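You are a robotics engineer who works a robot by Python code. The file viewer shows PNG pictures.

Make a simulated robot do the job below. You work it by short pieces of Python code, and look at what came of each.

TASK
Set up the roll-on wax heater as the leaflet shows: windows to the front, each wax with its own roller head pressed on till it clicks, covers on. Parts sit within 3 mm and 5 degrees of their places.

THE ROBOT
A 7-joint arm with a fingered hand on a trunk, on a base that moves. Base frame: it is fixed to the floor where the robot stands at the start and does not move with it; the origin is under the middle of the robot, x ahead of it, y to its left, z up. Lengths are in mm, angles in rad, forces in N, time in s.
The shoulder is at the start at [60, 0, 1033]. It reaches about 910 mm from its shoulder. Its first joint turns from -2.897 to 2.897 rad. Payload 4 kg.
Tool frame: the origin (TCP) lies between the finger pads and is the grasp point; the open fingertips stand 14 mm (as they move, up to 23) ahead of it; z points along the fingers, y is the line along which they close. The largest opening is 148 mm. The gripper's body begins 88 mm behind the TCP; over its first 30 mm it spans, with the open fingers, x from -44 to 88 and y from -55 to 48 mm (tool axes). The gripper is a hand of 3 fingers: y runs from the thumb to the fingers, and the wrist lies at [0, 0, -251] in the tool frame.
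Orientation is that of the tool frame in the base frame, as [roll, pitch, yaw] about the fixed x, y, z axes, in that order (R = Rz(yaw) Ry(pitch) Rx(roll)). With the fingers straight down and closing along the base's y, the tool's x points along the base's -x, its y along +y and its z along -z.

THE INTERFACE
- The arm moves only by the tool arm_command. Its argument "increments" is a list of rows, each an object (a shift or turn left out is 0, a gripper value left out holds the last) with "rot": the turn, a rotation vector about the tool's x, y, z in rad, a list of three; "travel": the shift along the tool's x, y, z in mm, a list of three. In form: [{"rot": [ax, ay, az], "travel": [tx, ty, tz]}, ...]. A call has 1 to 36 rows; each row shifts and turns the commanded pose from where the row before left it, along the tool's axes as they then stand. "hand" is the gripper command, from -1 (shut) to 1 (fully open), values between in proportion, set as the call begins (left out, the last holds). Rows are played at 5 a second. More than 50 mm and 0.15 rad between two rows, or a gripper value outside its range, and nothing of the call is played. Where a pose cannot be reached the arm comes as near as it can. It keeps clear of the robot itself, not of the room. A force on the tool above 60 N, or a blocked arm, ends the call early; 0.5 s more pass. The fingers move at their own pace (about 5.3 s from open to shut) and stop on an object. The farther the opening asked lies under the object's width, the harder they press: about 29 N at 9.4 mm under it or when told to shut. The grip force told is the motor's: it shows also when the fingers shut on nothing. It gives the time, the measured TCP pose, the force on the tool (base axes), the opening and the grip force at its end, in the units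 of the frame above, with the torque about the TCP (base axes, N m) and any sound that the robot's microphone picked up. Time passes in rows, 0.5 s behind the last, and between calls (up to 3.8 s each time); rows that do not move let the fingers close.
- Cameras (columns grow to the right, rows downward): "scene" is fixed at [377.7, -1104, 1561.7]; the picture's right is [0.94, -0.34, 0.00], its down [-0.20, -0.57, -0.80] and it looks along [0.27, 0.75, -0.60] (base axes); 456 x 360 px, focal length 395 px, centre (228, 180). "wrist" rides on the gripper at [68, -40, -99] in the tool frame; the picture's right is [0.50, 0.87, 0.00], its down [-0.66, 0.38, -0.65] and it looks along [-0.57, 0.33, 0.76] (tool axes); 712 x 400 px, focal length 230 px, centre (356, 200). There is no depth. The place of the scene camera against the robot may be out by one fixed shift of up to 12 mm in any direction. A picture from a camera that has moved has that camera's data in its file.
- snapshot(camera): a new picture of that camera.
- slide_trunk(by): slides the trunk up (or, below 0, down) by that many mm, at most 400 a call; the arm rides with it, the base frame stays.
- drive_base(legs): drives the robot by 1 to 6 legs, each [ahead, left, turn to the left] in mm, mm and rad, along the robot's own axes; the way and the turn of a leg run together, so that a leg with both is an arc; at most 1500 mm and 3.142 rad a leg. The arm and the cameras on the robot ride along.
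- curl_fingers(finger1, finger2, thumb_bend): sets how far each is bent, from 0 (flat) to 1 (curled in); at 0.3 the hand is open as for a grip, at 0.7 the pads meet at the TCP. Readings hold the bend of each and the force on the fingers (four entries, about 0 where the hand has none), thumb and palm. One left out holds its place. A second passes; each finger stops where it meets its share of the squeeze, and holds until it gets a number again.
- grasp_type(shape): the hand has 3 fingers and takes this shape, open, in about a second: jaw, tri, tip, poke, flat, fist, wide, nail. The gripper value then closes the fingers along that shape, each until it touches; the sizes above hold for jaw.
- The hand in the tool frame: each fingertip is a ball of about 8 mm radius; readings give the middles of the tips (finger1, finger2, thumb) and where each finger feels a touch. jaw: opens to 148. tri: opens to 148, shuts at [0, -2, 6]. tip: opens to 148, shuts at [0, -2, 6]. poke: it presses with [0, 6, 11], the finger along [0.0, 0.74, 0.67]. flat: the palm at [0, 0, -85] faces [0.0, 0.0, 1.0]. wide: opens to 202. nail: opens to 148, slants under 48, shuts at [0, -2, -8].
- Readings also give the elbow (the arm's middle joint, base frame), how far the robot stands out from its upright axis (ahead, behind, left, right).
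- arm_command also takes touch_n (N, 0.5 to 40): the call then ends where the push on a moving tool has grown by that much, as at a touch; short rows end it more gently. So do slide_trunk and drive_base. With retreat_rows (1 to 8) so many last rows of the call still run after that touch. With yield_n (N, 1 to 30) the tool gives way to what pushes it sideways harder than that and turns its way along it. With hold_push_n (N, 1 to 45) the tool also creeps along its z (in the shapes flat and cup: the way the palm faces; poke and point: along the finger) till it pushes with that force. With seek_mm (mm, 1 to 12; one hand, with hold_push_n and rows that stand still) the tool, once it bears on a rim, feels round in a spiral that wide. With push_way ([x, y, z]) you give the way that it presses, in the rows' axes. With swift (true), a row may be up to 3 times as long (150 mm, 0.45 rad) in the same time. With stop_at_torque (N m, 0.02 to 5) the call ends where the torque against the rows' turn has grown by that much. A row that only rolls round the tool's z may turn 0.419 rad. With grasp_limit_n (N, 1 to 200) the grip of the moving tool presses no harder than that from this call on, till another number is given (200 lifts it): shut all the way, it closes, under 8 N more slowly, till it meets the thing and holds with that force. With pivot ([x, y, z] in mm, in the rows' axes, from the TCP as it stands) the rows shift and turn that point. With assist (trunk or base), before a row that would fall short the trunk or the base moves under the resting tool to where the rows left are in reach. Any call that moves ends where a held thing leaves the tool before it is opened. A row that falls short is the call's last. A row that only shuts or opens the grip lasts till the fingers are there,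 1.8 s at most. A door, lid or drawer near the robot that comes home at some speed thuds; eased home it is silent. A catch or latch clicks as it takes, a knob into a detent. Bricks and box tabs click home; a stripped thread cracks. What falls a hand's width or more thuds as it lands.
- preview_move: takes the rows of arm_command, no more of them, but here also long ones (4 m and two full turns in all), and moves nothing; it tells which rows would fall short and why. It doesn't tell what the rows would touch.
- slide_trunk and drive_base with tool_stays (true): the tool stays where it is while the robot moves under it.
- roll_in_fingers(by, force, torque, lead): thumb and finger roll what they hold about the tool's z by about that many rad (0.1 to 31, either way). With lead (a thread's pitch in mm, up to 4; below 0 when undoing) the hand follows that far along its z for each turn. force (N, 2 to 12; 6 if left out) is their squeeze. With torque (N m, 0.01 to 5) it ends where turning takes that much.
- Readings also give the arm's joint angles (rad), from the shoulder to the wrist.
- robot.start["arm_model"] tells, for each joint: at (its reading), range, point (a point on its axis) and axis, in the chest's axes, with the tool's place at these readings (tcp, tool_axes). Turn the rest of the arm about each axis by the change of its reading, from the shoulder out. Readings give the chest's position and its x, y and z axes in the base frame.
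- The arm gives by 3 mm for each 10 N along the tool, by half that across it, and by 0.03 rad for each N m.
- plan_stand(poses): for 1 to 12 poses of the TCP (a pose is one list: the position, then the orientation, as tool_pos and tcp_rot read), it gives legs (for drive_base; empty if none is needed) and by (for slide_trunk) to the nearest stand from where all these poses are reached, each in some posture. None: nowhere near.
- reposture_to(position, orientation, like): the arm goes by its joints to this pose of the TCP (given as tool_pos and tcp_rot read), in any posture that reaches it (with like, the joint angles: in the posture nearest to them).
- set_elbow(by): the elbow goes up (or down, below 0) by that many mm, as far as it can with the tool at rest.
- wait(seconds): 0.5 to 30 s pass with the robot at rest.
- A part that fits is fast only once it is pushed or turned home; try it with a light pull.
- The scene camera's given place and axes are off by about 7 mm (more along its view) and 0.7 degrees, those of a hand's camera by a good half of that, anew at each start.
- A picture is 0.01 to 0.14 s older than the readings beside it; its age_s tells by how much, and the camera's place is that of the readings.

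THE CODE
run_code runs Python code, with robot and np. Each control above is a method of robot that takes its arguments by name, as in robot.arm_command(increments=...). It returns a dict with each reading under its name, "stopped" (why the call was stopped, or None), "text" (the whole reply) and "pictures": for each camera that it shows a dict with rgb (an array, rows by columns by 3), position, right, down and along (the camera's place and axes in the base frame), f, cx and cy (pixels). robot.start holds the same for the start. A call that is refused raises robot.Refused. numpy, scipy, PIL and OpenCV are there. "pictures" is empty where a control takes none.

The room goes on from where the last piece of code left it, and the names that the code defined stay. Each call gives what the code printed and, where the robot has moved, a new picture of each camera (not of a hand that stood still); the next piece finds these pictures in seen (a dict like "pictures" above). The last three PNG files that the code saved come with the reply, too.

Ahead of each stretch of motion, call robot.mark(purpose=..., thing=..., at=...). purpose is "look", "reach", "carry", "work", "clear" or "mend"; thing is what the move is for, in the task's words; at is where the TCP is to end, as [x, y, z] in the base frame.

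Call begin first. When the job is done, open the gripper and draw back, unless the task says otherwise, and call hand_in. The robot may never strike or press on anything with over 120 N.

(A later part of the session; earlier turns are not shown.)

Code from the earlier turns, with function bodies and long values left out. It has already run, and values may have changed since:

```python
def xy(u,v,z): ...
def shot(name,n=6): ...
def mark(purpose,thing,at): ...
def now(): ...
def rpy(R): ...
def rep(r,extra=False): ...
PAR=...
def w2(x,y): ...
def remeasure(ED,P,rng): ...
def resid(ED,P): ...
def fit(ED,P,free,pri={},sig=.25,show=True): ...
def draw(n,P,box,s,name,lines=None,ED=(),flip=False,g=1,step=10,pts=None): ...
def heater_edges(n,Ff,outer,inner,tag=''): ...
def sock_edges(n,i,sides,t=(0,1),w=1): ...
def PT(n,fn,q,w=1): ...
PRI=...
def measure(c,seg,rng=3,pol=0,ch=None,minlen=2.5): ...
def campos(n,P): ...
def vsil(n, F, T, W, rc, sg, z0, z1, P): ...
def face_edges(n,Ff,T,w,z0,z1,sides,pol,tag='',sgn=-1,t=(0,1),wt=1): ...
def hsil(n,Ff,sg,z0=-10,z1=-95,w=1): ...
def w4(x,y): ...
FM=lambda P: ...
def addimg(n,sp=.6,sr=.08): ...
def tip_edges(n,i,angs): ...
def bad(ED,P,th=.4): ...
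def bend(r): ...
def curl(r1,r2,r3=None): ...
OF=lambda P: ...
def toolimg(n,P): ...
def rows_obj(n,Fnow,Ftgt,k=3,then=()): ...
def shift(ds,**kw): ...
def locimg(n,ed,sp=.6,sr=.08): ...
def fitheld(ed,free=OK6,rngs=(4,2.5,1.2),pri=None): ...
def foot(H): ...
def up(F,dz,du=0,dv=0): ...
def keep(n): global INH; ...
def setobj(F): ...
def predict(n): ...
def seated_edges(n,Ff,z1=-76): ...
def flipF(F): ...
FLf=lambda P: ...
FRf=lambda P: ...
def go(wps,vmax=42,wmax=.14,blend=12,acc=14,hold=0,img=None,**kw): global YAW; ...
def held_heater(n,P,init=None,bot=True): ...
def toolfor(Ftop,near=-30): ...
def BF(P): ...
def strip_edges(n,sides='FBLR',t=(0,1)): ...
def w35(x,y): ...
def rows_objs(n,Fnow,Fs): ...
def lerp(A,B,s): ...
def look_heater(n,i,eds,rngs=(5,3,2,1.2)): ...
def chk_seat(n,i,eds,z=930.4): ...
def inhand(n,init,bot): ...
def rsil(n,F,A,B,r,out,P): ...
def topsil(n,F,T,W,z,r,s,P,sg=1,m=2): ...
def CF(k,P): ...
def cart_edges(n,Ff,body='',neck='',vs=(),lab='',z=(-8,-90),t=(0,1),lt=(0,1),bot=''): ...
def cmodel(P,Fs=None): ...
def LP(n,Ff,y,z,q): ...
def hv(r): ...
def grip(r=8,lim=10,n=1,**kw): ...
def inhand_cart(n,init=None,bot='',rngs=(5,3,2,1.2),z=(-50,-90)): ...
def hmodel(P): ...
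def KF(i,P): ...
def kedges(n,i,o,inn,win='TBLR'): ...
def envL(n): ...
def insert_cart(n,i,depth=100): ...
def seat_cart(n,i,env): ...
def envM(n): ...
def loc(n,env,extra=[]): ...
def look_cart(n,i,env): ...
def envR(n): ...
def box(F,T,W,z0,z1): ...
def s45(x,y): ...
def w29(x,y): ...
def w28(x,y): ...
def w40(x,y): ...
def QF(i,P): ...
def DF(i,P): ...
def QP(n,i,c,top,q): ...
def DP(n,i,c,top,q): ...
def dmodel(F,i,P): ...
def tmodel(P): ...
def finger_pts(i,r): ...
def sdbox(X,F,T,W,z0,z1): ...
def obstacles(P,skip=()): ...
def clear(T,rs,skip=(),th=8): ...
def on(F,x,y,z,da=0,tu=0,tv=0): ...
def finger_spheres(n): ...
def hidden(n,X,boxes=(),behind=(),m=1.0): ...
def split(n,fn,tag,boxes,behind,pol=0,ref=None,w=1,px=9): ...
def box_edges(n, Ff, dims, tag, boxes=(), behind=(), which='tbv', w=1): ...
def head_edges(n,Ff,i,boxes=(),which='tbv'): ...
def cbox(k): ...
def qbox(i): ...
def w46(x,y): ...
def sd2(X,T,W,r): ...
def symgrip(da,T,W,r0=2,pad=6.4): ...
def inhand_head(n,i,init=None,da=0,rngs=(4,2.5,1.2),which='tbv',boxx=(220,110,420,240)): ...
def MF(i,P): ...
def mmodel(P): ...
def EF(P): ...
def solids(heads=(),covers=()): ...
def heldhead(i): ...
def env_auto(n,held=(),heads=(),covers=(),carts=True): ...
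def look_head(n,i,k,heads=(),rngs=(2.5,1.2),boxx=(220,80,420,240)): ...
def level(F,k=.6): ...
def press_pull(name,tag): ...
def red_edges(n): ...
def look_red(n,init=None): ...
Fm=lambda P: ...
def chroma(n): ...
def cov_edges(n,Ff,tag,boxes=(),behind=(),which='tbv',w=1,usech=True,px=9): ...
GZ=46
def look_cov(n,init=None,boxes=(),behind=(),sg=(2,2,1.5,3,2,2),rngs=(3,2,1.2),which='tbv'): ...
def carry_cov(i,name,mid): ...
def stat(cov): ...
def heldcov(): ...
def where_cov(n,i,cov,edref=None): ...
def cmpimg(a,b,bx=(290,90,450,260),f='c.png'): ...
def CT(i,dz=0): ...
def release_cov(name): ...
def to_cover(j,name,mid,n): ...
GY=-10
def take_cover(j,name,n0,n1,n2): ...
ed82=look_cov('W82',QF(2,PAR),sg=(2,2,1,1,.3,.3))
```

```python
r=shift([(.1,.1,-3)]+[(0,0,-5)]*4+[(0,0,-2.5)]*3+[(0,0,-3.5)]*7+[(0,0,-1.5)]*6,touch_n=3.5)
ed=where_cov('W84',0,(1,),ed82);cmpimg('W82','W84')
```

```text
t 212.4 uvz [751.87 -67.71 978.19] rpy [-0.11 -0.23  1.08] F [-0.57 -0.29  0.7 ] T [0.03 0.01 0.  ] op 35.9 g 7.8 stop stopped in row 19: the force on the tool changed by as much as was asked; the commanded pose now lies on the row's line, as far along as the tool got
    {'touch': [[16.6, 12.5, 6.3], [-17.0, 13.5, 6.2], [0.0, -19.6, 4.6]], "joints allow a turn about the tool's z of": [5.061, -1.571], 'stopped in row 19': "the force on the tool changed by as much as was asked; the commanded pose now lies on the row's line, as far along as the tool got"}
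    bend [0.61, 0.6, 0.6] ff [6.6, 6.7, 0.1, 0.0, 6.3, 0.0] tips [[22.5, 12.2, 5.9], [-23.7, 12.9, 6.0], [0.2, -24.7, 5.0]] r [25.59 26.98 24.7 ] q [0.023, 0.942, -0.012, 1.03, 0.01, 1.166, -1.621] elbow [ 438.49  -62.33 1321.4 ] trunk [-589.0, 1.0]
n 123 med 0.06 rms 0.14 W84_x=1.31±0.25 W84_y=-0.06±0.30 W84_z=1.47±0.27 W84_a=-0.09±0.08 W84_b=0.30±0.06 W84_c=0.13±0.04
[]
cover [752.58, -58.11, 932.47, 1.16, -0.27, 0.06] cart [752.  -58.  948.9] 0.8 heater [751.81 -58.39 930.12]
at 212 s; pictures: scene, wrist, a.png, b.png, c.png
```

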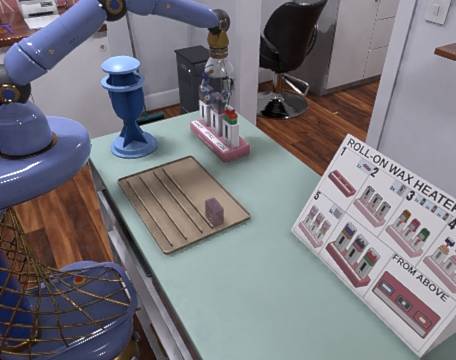

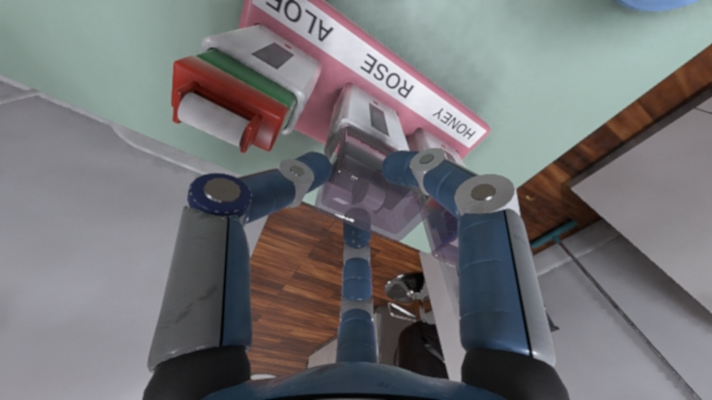

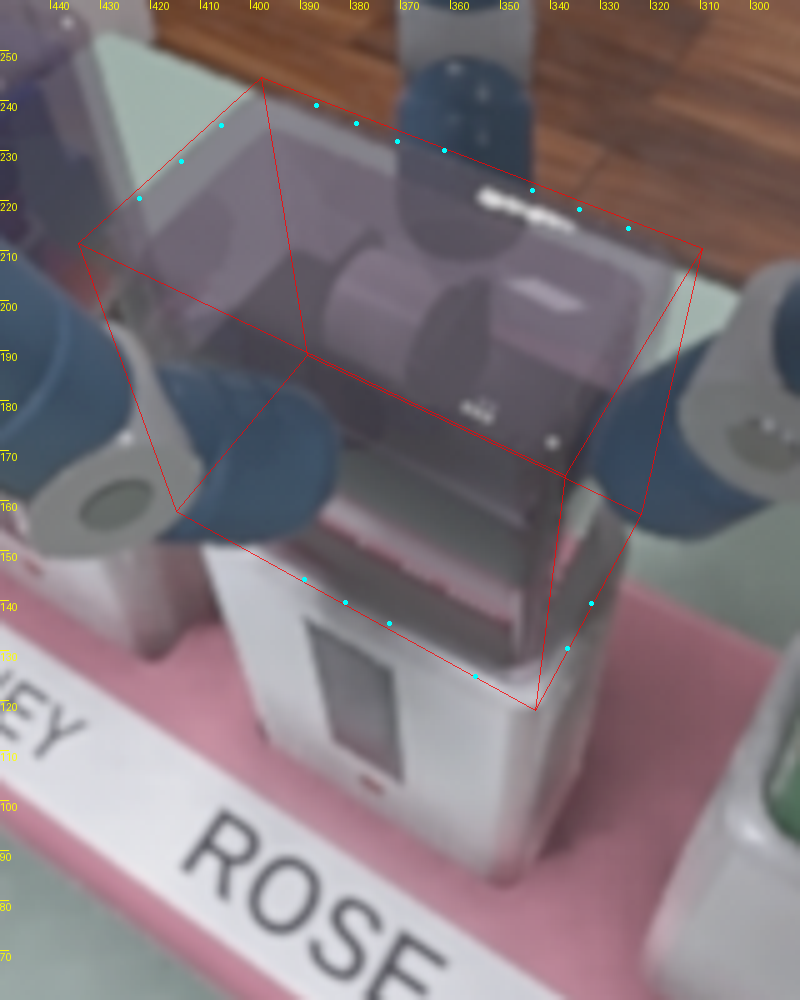

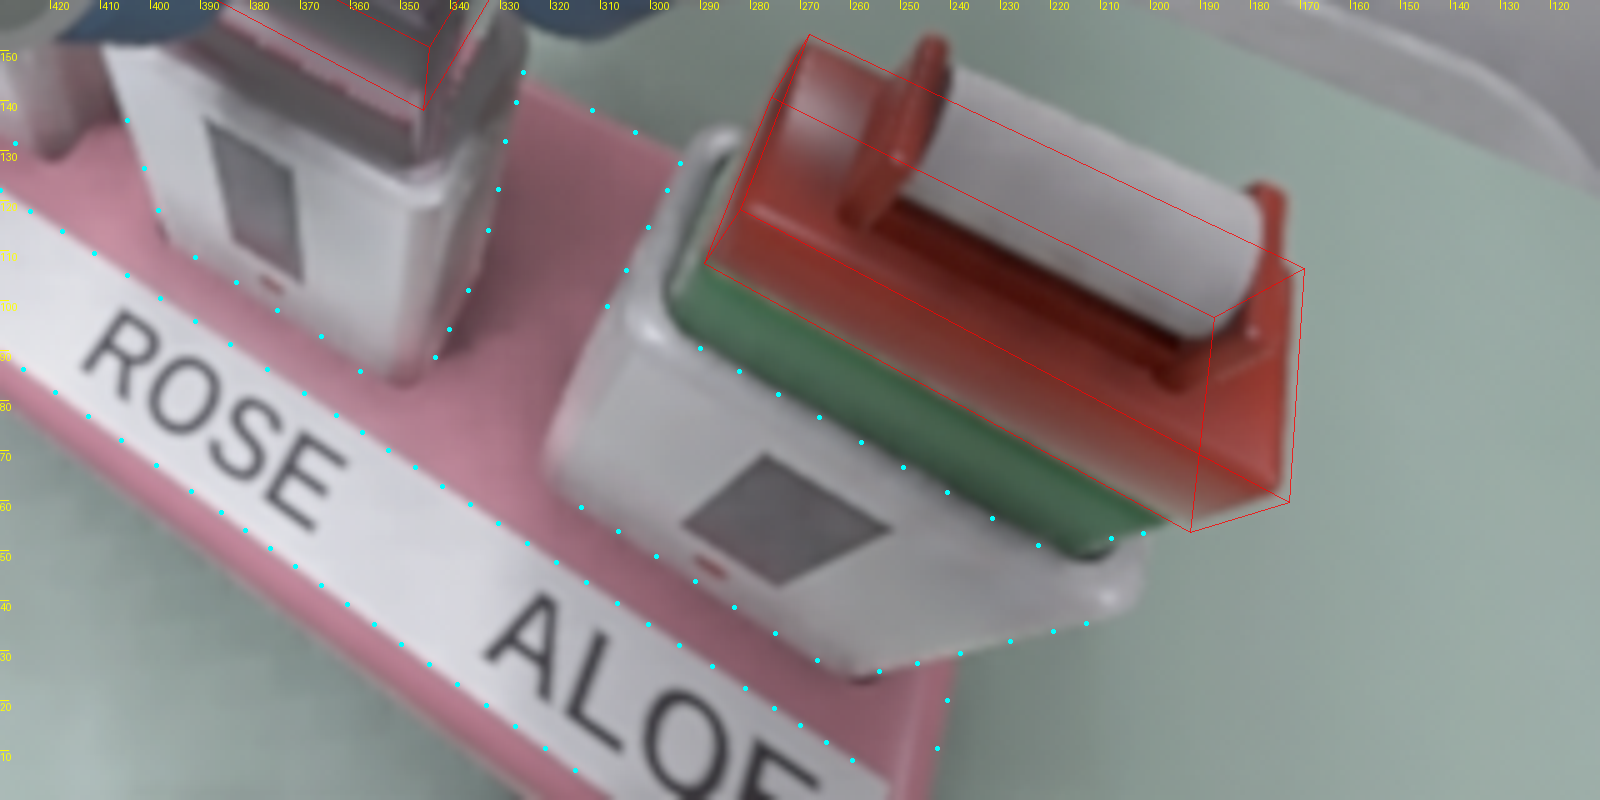

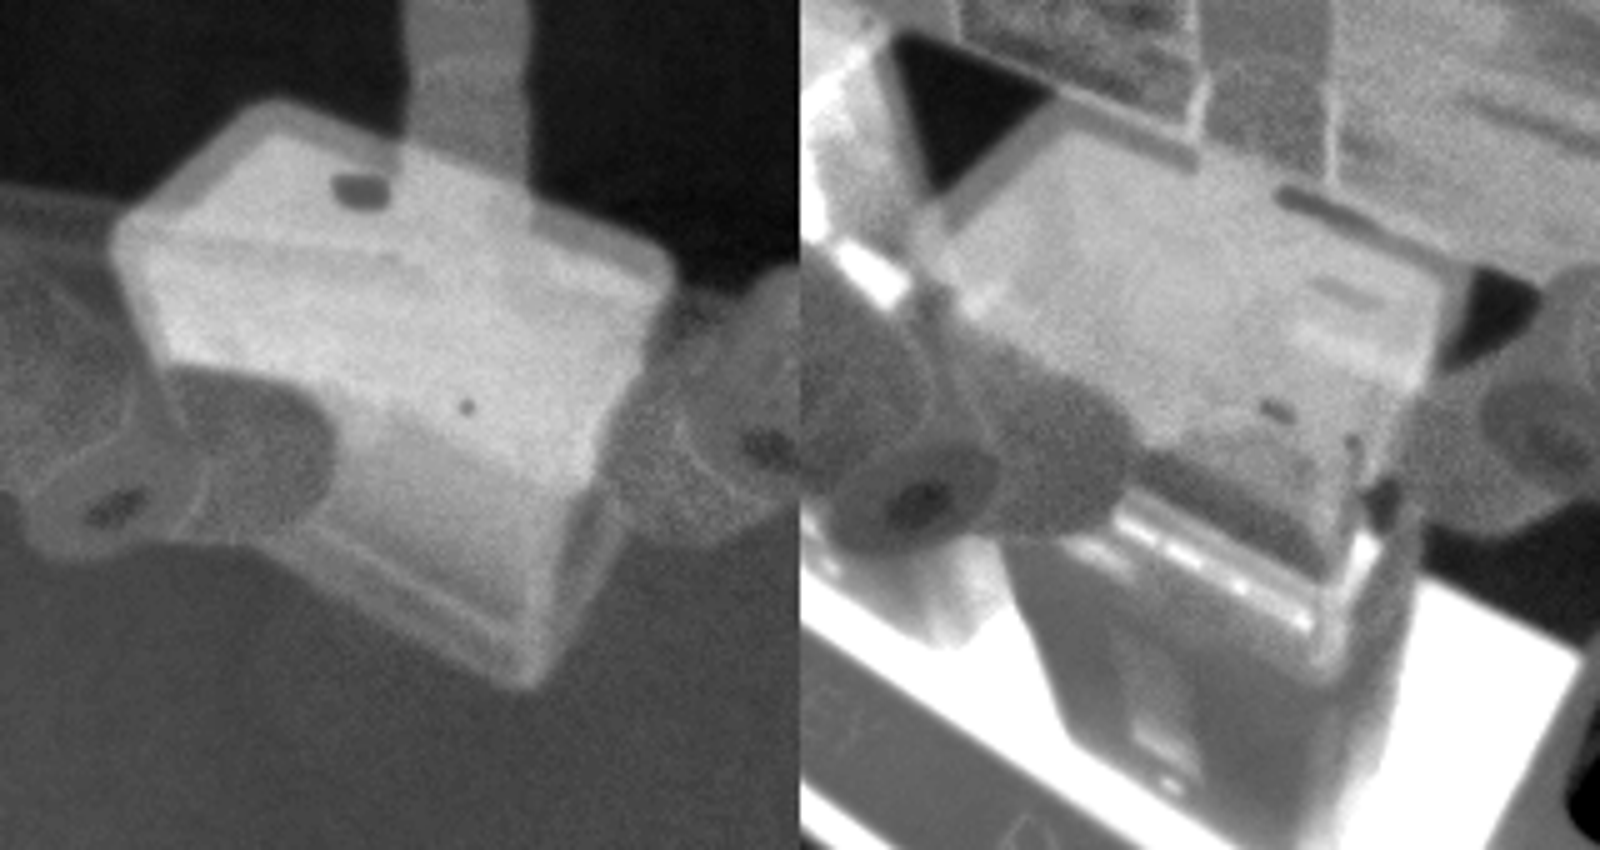

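```python
p,R=now();mark('work','second cover',xy(p[0],p[1],p[2]-1))
r=shift([(-.4,-.3,-.4)]+[(0,0,-1.3)]*3,touch_n=8)
ed=where_cov('W85',0,(1,),ed82)
```

```text
t 213.4 uvz [750.74 -67.38 977.33] rpy [-0.   -0.36  1.14] F [ 0.06 -0.73  7.8 ] T [ 0.05  0.   -0.01] op 36.0 g 8.4 stop None
    {'touch': [[16.2, 12.5, 6.6], [-16.8, 13.9, 3.6], [-0.2, -18.7, 4.6]], "joints allow a turn about the tool's z of": [5.061, -1.571]}
    bend [0.61, 0.6, 0.6] ff [7.2, 7.1, 0.1, 0.1, 6.9, 0.0] tips [[20.4, 11.6, 6.5], [-23.4, 12.1, 4.9], [-0.2, -24.2, 4.9]] r [23.47 26.34 24.2 ] q [0.024, 0.944, -0.012, 1.031, 0.01, 1.159, -1.621] elbow [ 439.29  -60.86 1322.6 ] trunk [-589.0, 1.0]
n 123 med 0.08 rms 0.15 W85_x=2.32±0.25 W85_y=-0.40±0.30 W85_z=1.53±0.27 W85_a=-0.17±0.08 W85_b=0.27±0.06 W85_c=0.07±0.04
[]
cover [752.71, -58.28, 931.67, 1.17, -0.23, -0.11] cart [752.  -58.  948.9] 0.8 heater [751.81 -58.39 930.12]
at 213 s; pictures: scene, wrist, a.png, b.png
```

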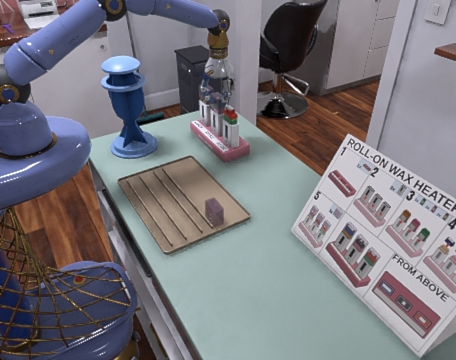

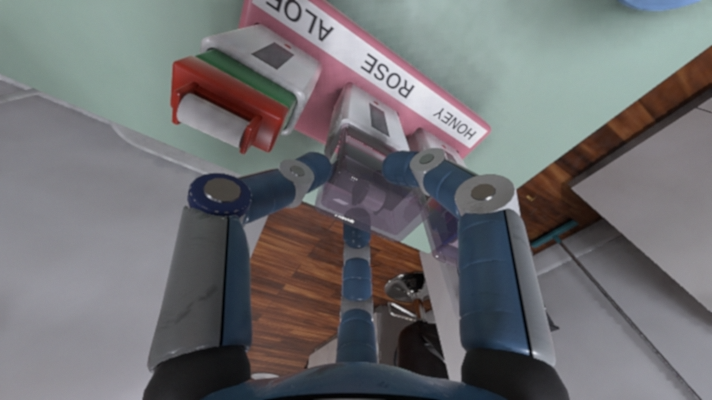

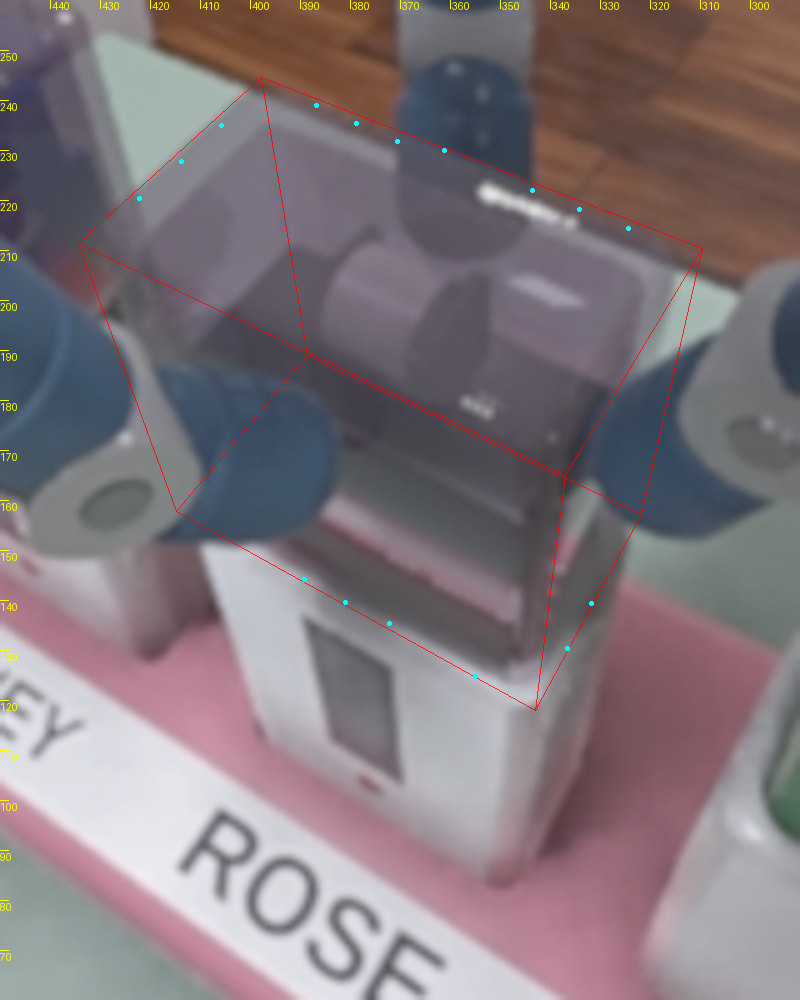

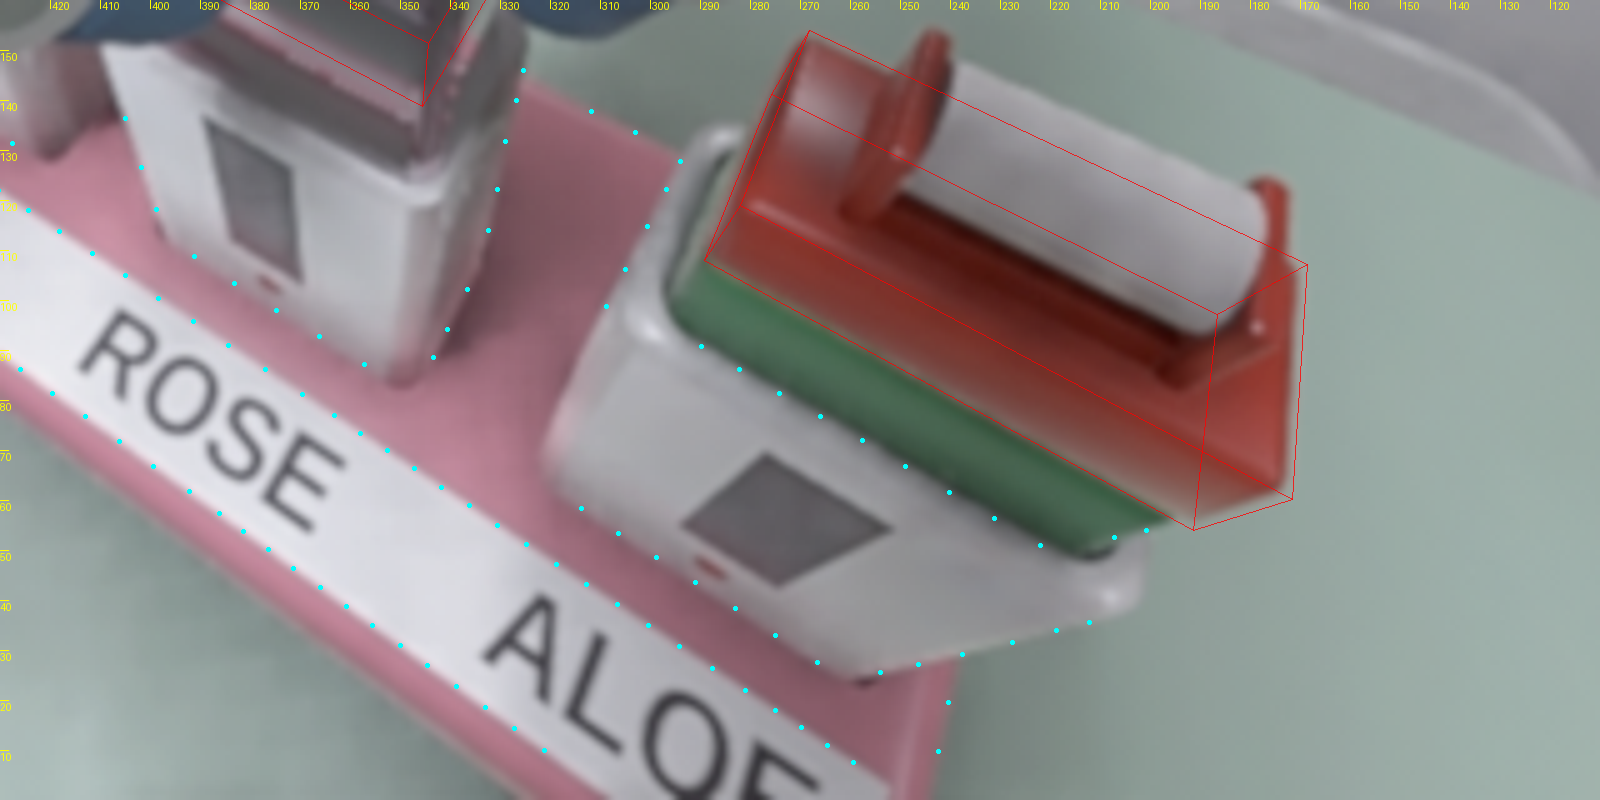

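```python
release_cov('second cover');shot('W86')
to_cover(3,'third cover',(665,-165,1035,0),'W87')
```

```text
t 214.5 uvz [750.79 -69.46 975.96] rpy [-0.1  -0.19  1.14] F [0.22 0.57 0.2 ] T [0.   0.   0.02] op 51.4 g 0.0 stop None
    {'mean force': [0.0, 0.41, 1.4], "joints allow a turn about the tool's z of": [5.061, -1.571]}
    bend [0.57, 0.56, 0.56] ff [0.0, 0.1, 0.0, 0.1, 0.0, 0.0] tips [[27.5, 16.1, 6.3], [-29.5, 16.1, 5.9], [0.1, -31.8, 4.7]] r [31.87 33.61 31.8 ] q [0.024, 0.944, -0.012, 1.037, 0.01, 1.157, -1.621] elbow [ 439.29  -60.86 1322.6 ] trunk [-589.0, 1.0]
[534.5211233138289, -423.8412552295648, 851.0926978509542, -0.23618015977008477, 0, 0] {'f0-q3': 4.9, 'f1-q3': 4.9, 'f2-q3': 6.5}
t 218.0 uvz [ 536.56 -423.3   885.97] rpy [ 0.15 -0.05 -0.25] F [ 0.22 -0.45  0.  ] T [-0.03 -0.01 -0.05] op 51.1 g 0.2 stop None
    {"joints allow a turn about the tool's z of": [5.934, -1.222]}
    bend [0.56, 0.56, 0.56] ff [0.0, 0.1, 0.0, 0.1, 0.0, 0.0] tips [[28.8, 17.5, 5.8], [-28.7, 17.1, 6.6], [-0.2, -33.9, 6.5]] r [33.7  33.41 33.9 ] q [0.738, 0.888, -0.04, 1.468, 0.047, 0.789, -2.358] elbow [ 354.46 -246.03 1338.7 ] trunk [-589.0, 1.0]
n 19 med 0.2 rms 0.44 q3u=535.32±0.14 q3v=-415.73±0.12 q3a=-1.68±0.30 W87_z=-1.19±0.26
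[('W87', 'qbF', -0.98), ('W87', 'qtB', -1.15), ('W87', 'qvBR', 0.73)]
at 218 s; pictures: scene, wrist, a.png
```

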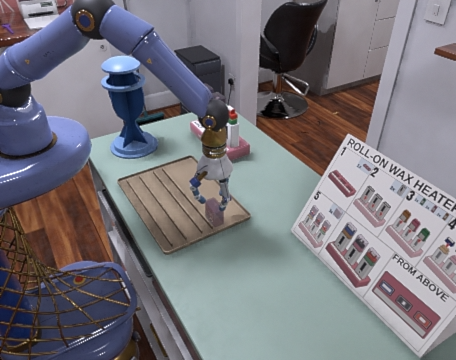

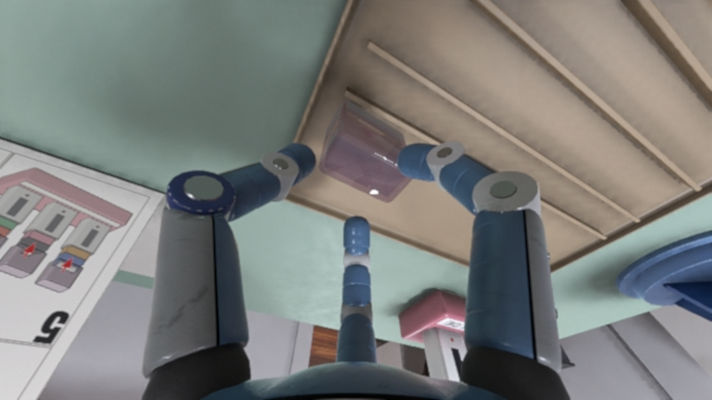

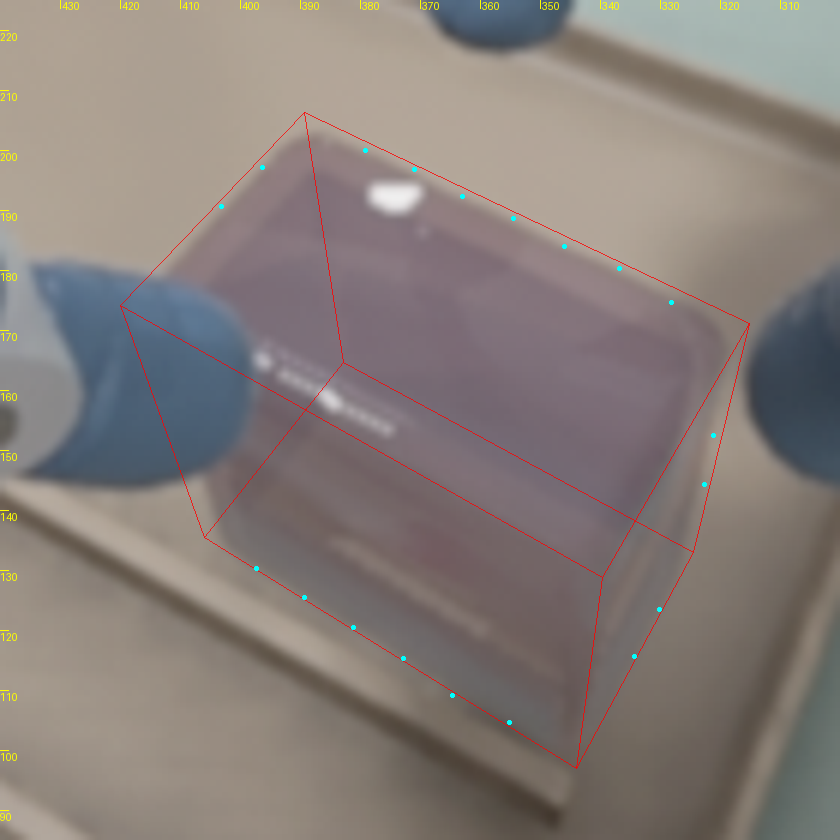

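```python
PAR['q3a']=-.8
ed89=take_cover(3,'third cover','W87','W88','W89')
ed89=look_cov('W89',QF(3,PAR),sg=(2,2,1,1,.3,.3));cmpimg('W82','W89')
```

```text
t 219.3 uvz [ 533.82 -426.81  851.35] rpy [-0.31  0.37 -0.88] F [ 0.47 -0.2   0.4 ] T [-0.02 -0.03  0.01] op 51.1 g 0.0 stop None
    {"joints allow a turn about the tool's z of": [5.934, -1.222]}
    bend [0.56, 0.56, 0.56] ff [0.0, 0.0, 0.0, 0.1, 0.1, 0.0] tips [[28.8, 17.5, 5.8], [-28.7, 17.1, 6.6], [-0.2, -33.9, 6.5]] r [33.7  33.41 33.9 ] q [0.74, 0.956, -0.042, 1.456, 0.04, 0.73, -2.346] elbow [ 361.09 -252.14 1320.  ] trunk [-589.0, 1.0]
n 21 med 0.15 rms 0.4 W88_x=0.36±0.28 W88_y=0.47±0.31 W88_z=-0.25±0.18 W88_a=-0.05±0.11 W88_b=0.04±0.10 W88_c=0.07±0.11
[('W88', 'qbF', -1.49), ('W88', 'qvBR', 0.64), ('W88', 'qvBR', 0.59)]
[ -1.1  -10.63  45.93] [-0.36  0.4  -0.81]
t 220.5 uvz [ 533.96 -426.75  851.36] rpy [-0.33  0.35 -0.88] F [-0.16 -0.78 -0.1 ] T [-0.01 -0.02 -0.02] op 33.7 g 8.5 stop None
    {'mean force': [-0.22, 0.0, 0.0], 'touch': [[16.2, 13.3, 5.4], [-17.2, 13.2, 6.3], [0.1, -16.8, 6.3]], "joints allow a turn about the tool's z of": [5.934, -1.222]}
    bend [0.61, 0.6, 0.62] ff [4.6, 4.7, 0.0, 0.1, 5.3, 0.0] tips [[22.4, 12.5, 5.7], [-23.0, 13.2, 6.0], [0.1, -22.1, 5.5]] r [25.65 26.52 22.1 ] q [0.74, 0.956, -0.042, 1.457, 0.04, 0.73, -2.346] elbow [ 361.09 -252.14 1320.  ] trunk [-589.0, 1.0]
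n 14 med 0.12 rms 0.3 ou=535.41±0.24 ov=-414.44±0.21 oz=805.20±0.42 oa=-1.56±0.65 otu=-1.48±0.72 otv=-0.83±0.40
[('W89', 'qbF', -0.42), ('W89', 'qtB', -0.92)]
inhand [ -0.42 -13.52  45.84   0.69   1.12   1.21]
n 15 med 0.2 rms 0.35 ou=534.91±0.17 ov=-414.31±0.15 oz=805.59±0.23 oa=-0.36±0.35 otu=-0.28±0.27 otv=-0.47±0.23
[('W89', 'qbF', 0.83), ('W89', 'qtB', -0.81)]
inhand [ -0.49 -12.68  45.71  -0.51  -0.05   0.82]
at 221 s; pictures: scene, wrist, a.png, c.png
```

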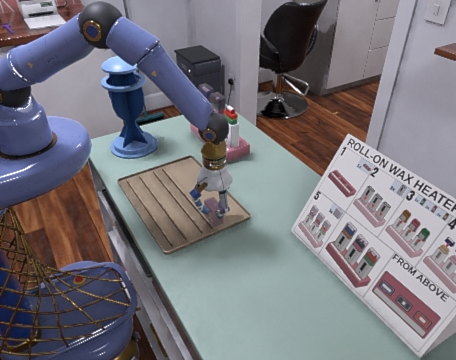

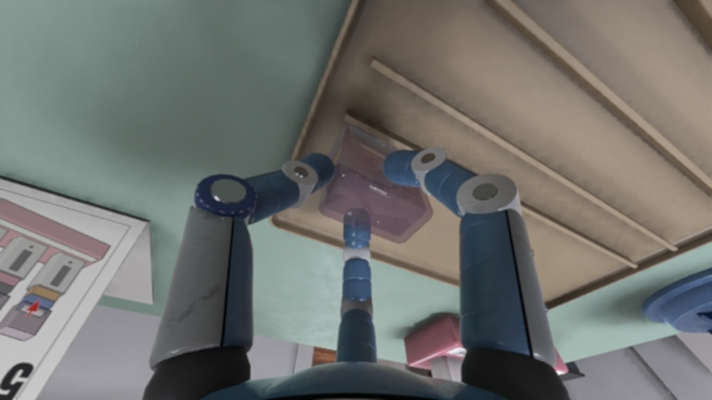

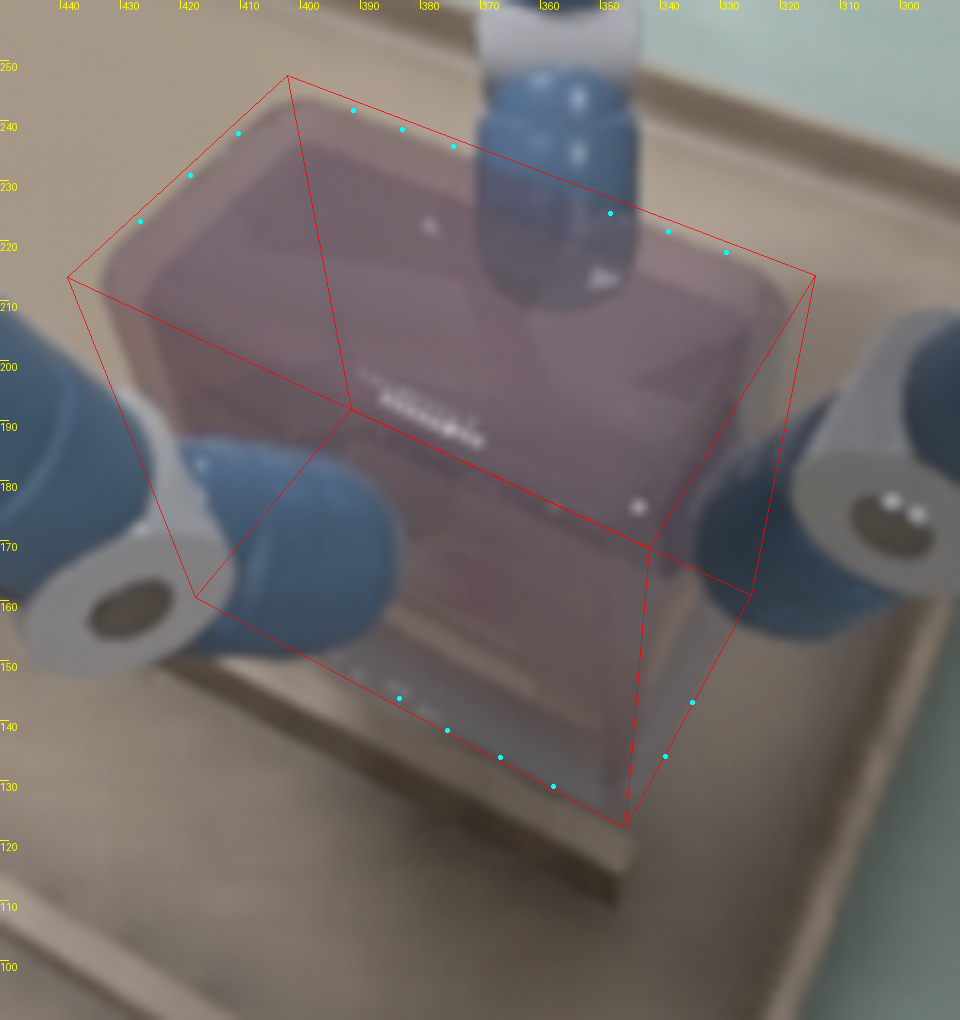

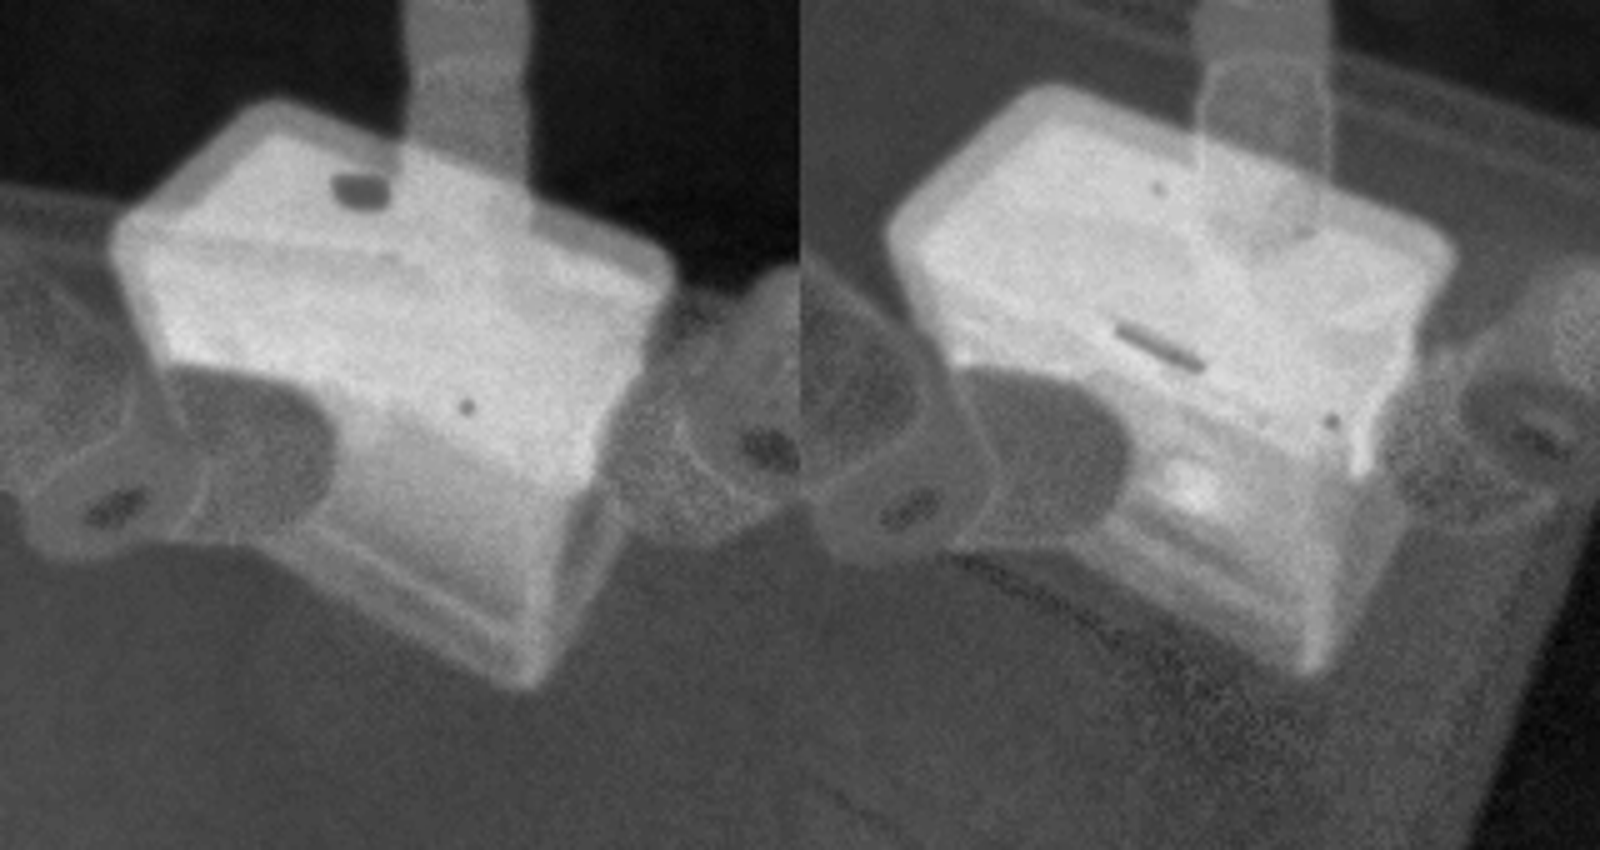

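```python
INH89=INH
r=carry_cov(-1,'third cover',(660,-268,1050,-.7))
ed=where_cov('W90',-1,(1,0),ed89);cmpimg('W89','W90')
```

```text
[ 751.45 -155.73 1033.82   -0.67   -0.04    0.82]
t 223.8 uvz [ 750.61 -154.91 1036.08] rpy [ 0.07  0.47 -0.89] F [-0.9  -0.43 -0.3 ] T [-0.   -0.01 -0.02] op 33.7 g 7.8 stop None
    {'touch': [[15.6, 13.4, 6.2], [-17.3, 12.9, 4.7], [-0.2, -16.6, 5.6]], "joints allow a turn about the tool's z of": [5.061, -1.396]}
    bend [0.61, 0.6, 0.62] ff [5.8, 5.9, 0.0, 0.0, 6.3, 0.0] tips [[22.4, 12.5, 5.7], [-22.2, 12.8, 4.9], [0.1, -22.1, 5.5]] r [25.65 25.63 22.1 ] q [0.168, 0.932, -0.007, 0.867, 0.005, 1.351, -1.723] elbow [ 431.43  -99.16 1323.8 ] trunk [-589.0, 1.0]
n 85 med 0.06 rms 0.17 W90_x=0.98±0.46 W90_y=1.52±0.43 W90_z=1.16±0.58 W90_a=-0.13±0.09 W90_b=0.14±0.09 W90_c=0.10±0.06
[('W90', 'k-1iF', -0.53), ('W90', 'k-1iR', 0.5)]
cover [751.98, -140.83, 991.27, -0.27, -0.02, -0.21] cart [ 752.5 -143.6  948.9] -0.17 heater [ 751.97 -143.05  930.12]
at 224 s; pictures: scene, wrist, a.png, b.png, c.png
```

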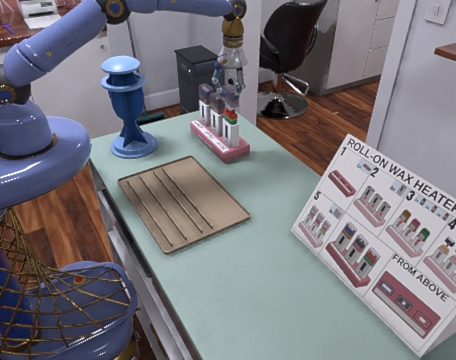

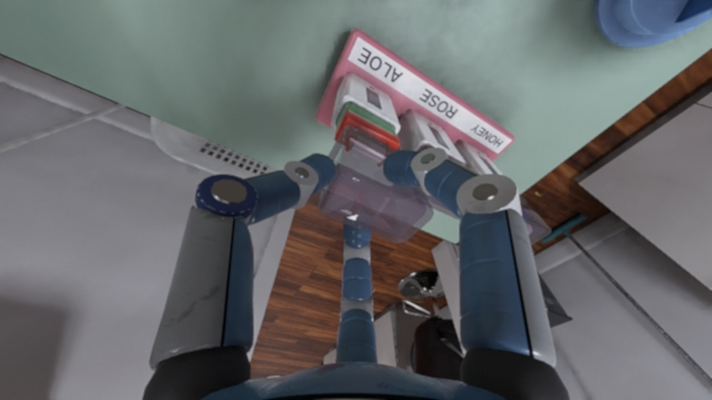

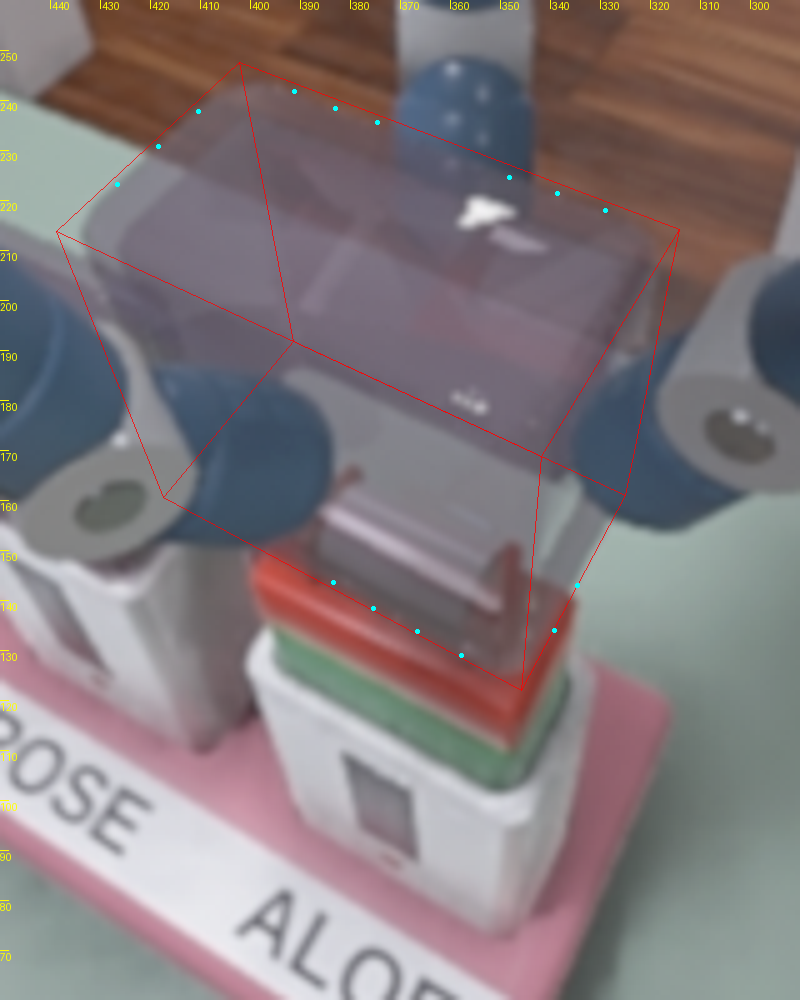

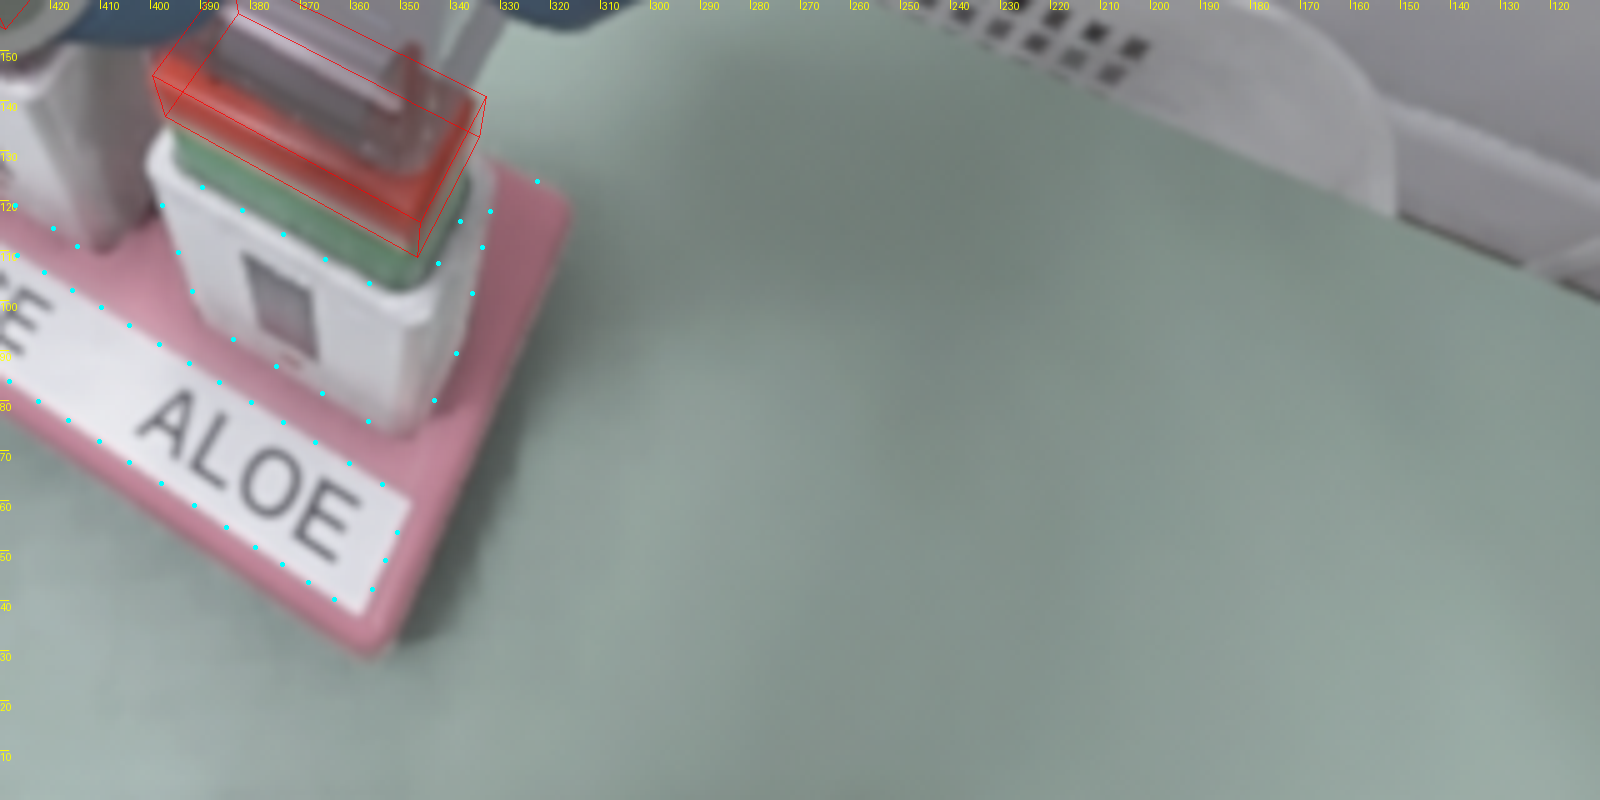

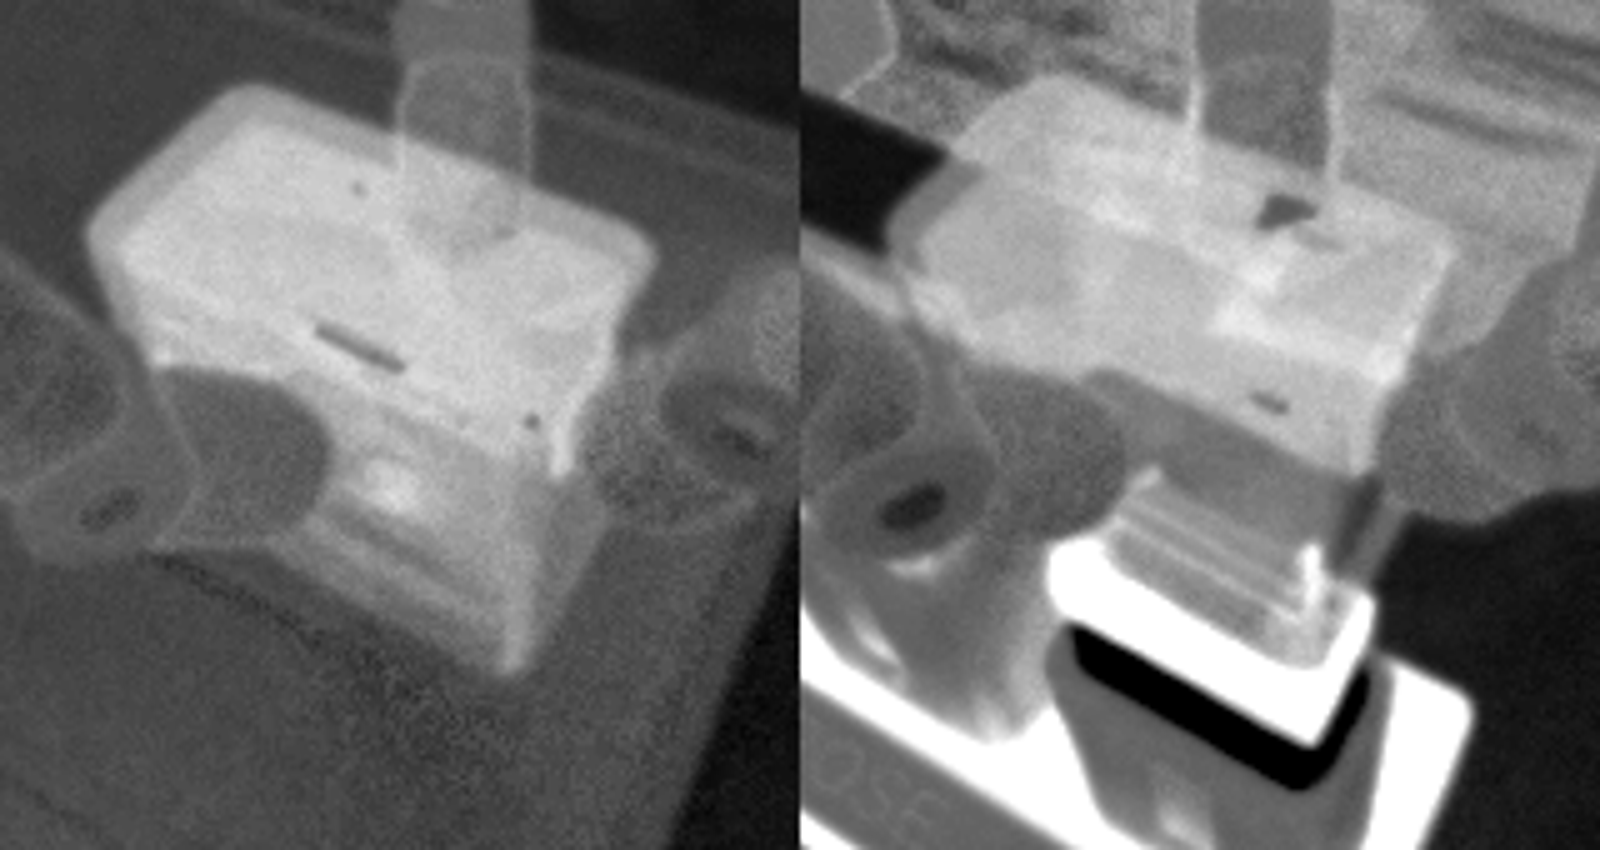

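```python
PAR['m-1u']=752.2;PAR['m-1v']=-143.3
predict('W90');F0=OF(PAR);F1=CT(-1,39.5)
rep(robot.arm_command(increments=rows_objs('W90',F0,[lerp(F0,F1,s) for s in(.15,.37,.6,.8,.93)]+[F1]),touch_n=3),True)
ed=where_cov('W91',-1,(1,0),ed89)
```

```text
t 225.3 uvz [ 751.08 -157.81 1013.98] rpy [ 0.05  0.55 -0.39] F [ 0.2  -0.04 -1.6 ] T [ 0.02 -0.05 -0.03] op 34.2 g 7.5 stop None
    {'touch': [[15.8, 12.7, 4.8], [-17.5, 13.5, 4.7], [-0.5, -17.5, 4.9]], "joints allow a turn about the tool's z of": [5.061, -1.396]}
    bend [0.61, 0.61, 0.62] ff [6.7, 6.6, 0.0, 0.0, 6.3, 0.0] tips [[22.3, 11.9, 5.3], [-22.2, 12.8, 4.9], [0.1, -22.1, 5.5]] r [25.28 25.63 22.1 ] q [0.175, 0.953, -0.003, 0.897, 0.003, 1.3, -1.737] elbow [ 435.06 -103.45 1319.5 ] trunk [-589.0, 1.0]
n 86 med 0.04 rms 0.18 W91_x=1.06±0.42 W91_y=0.48±0.42 W91_z=1.18±0.54 W91_a=-0.09±0.09 W91_b=0.18±0.09 W91_c=0.11±0.06
[('W91', 'c-1vFL', -0.89), ('W91', 'k-1iF', -0.52)]
cover [752.27, -144.68, 969.18, 0.23, 0.0, -0.09] cart [ 752.2 -143.3  948.9] -0.17 heater [ 751.97 -143.05  930.12]
at 225 s; pictures: scene, wrist, a.png, b.png
```

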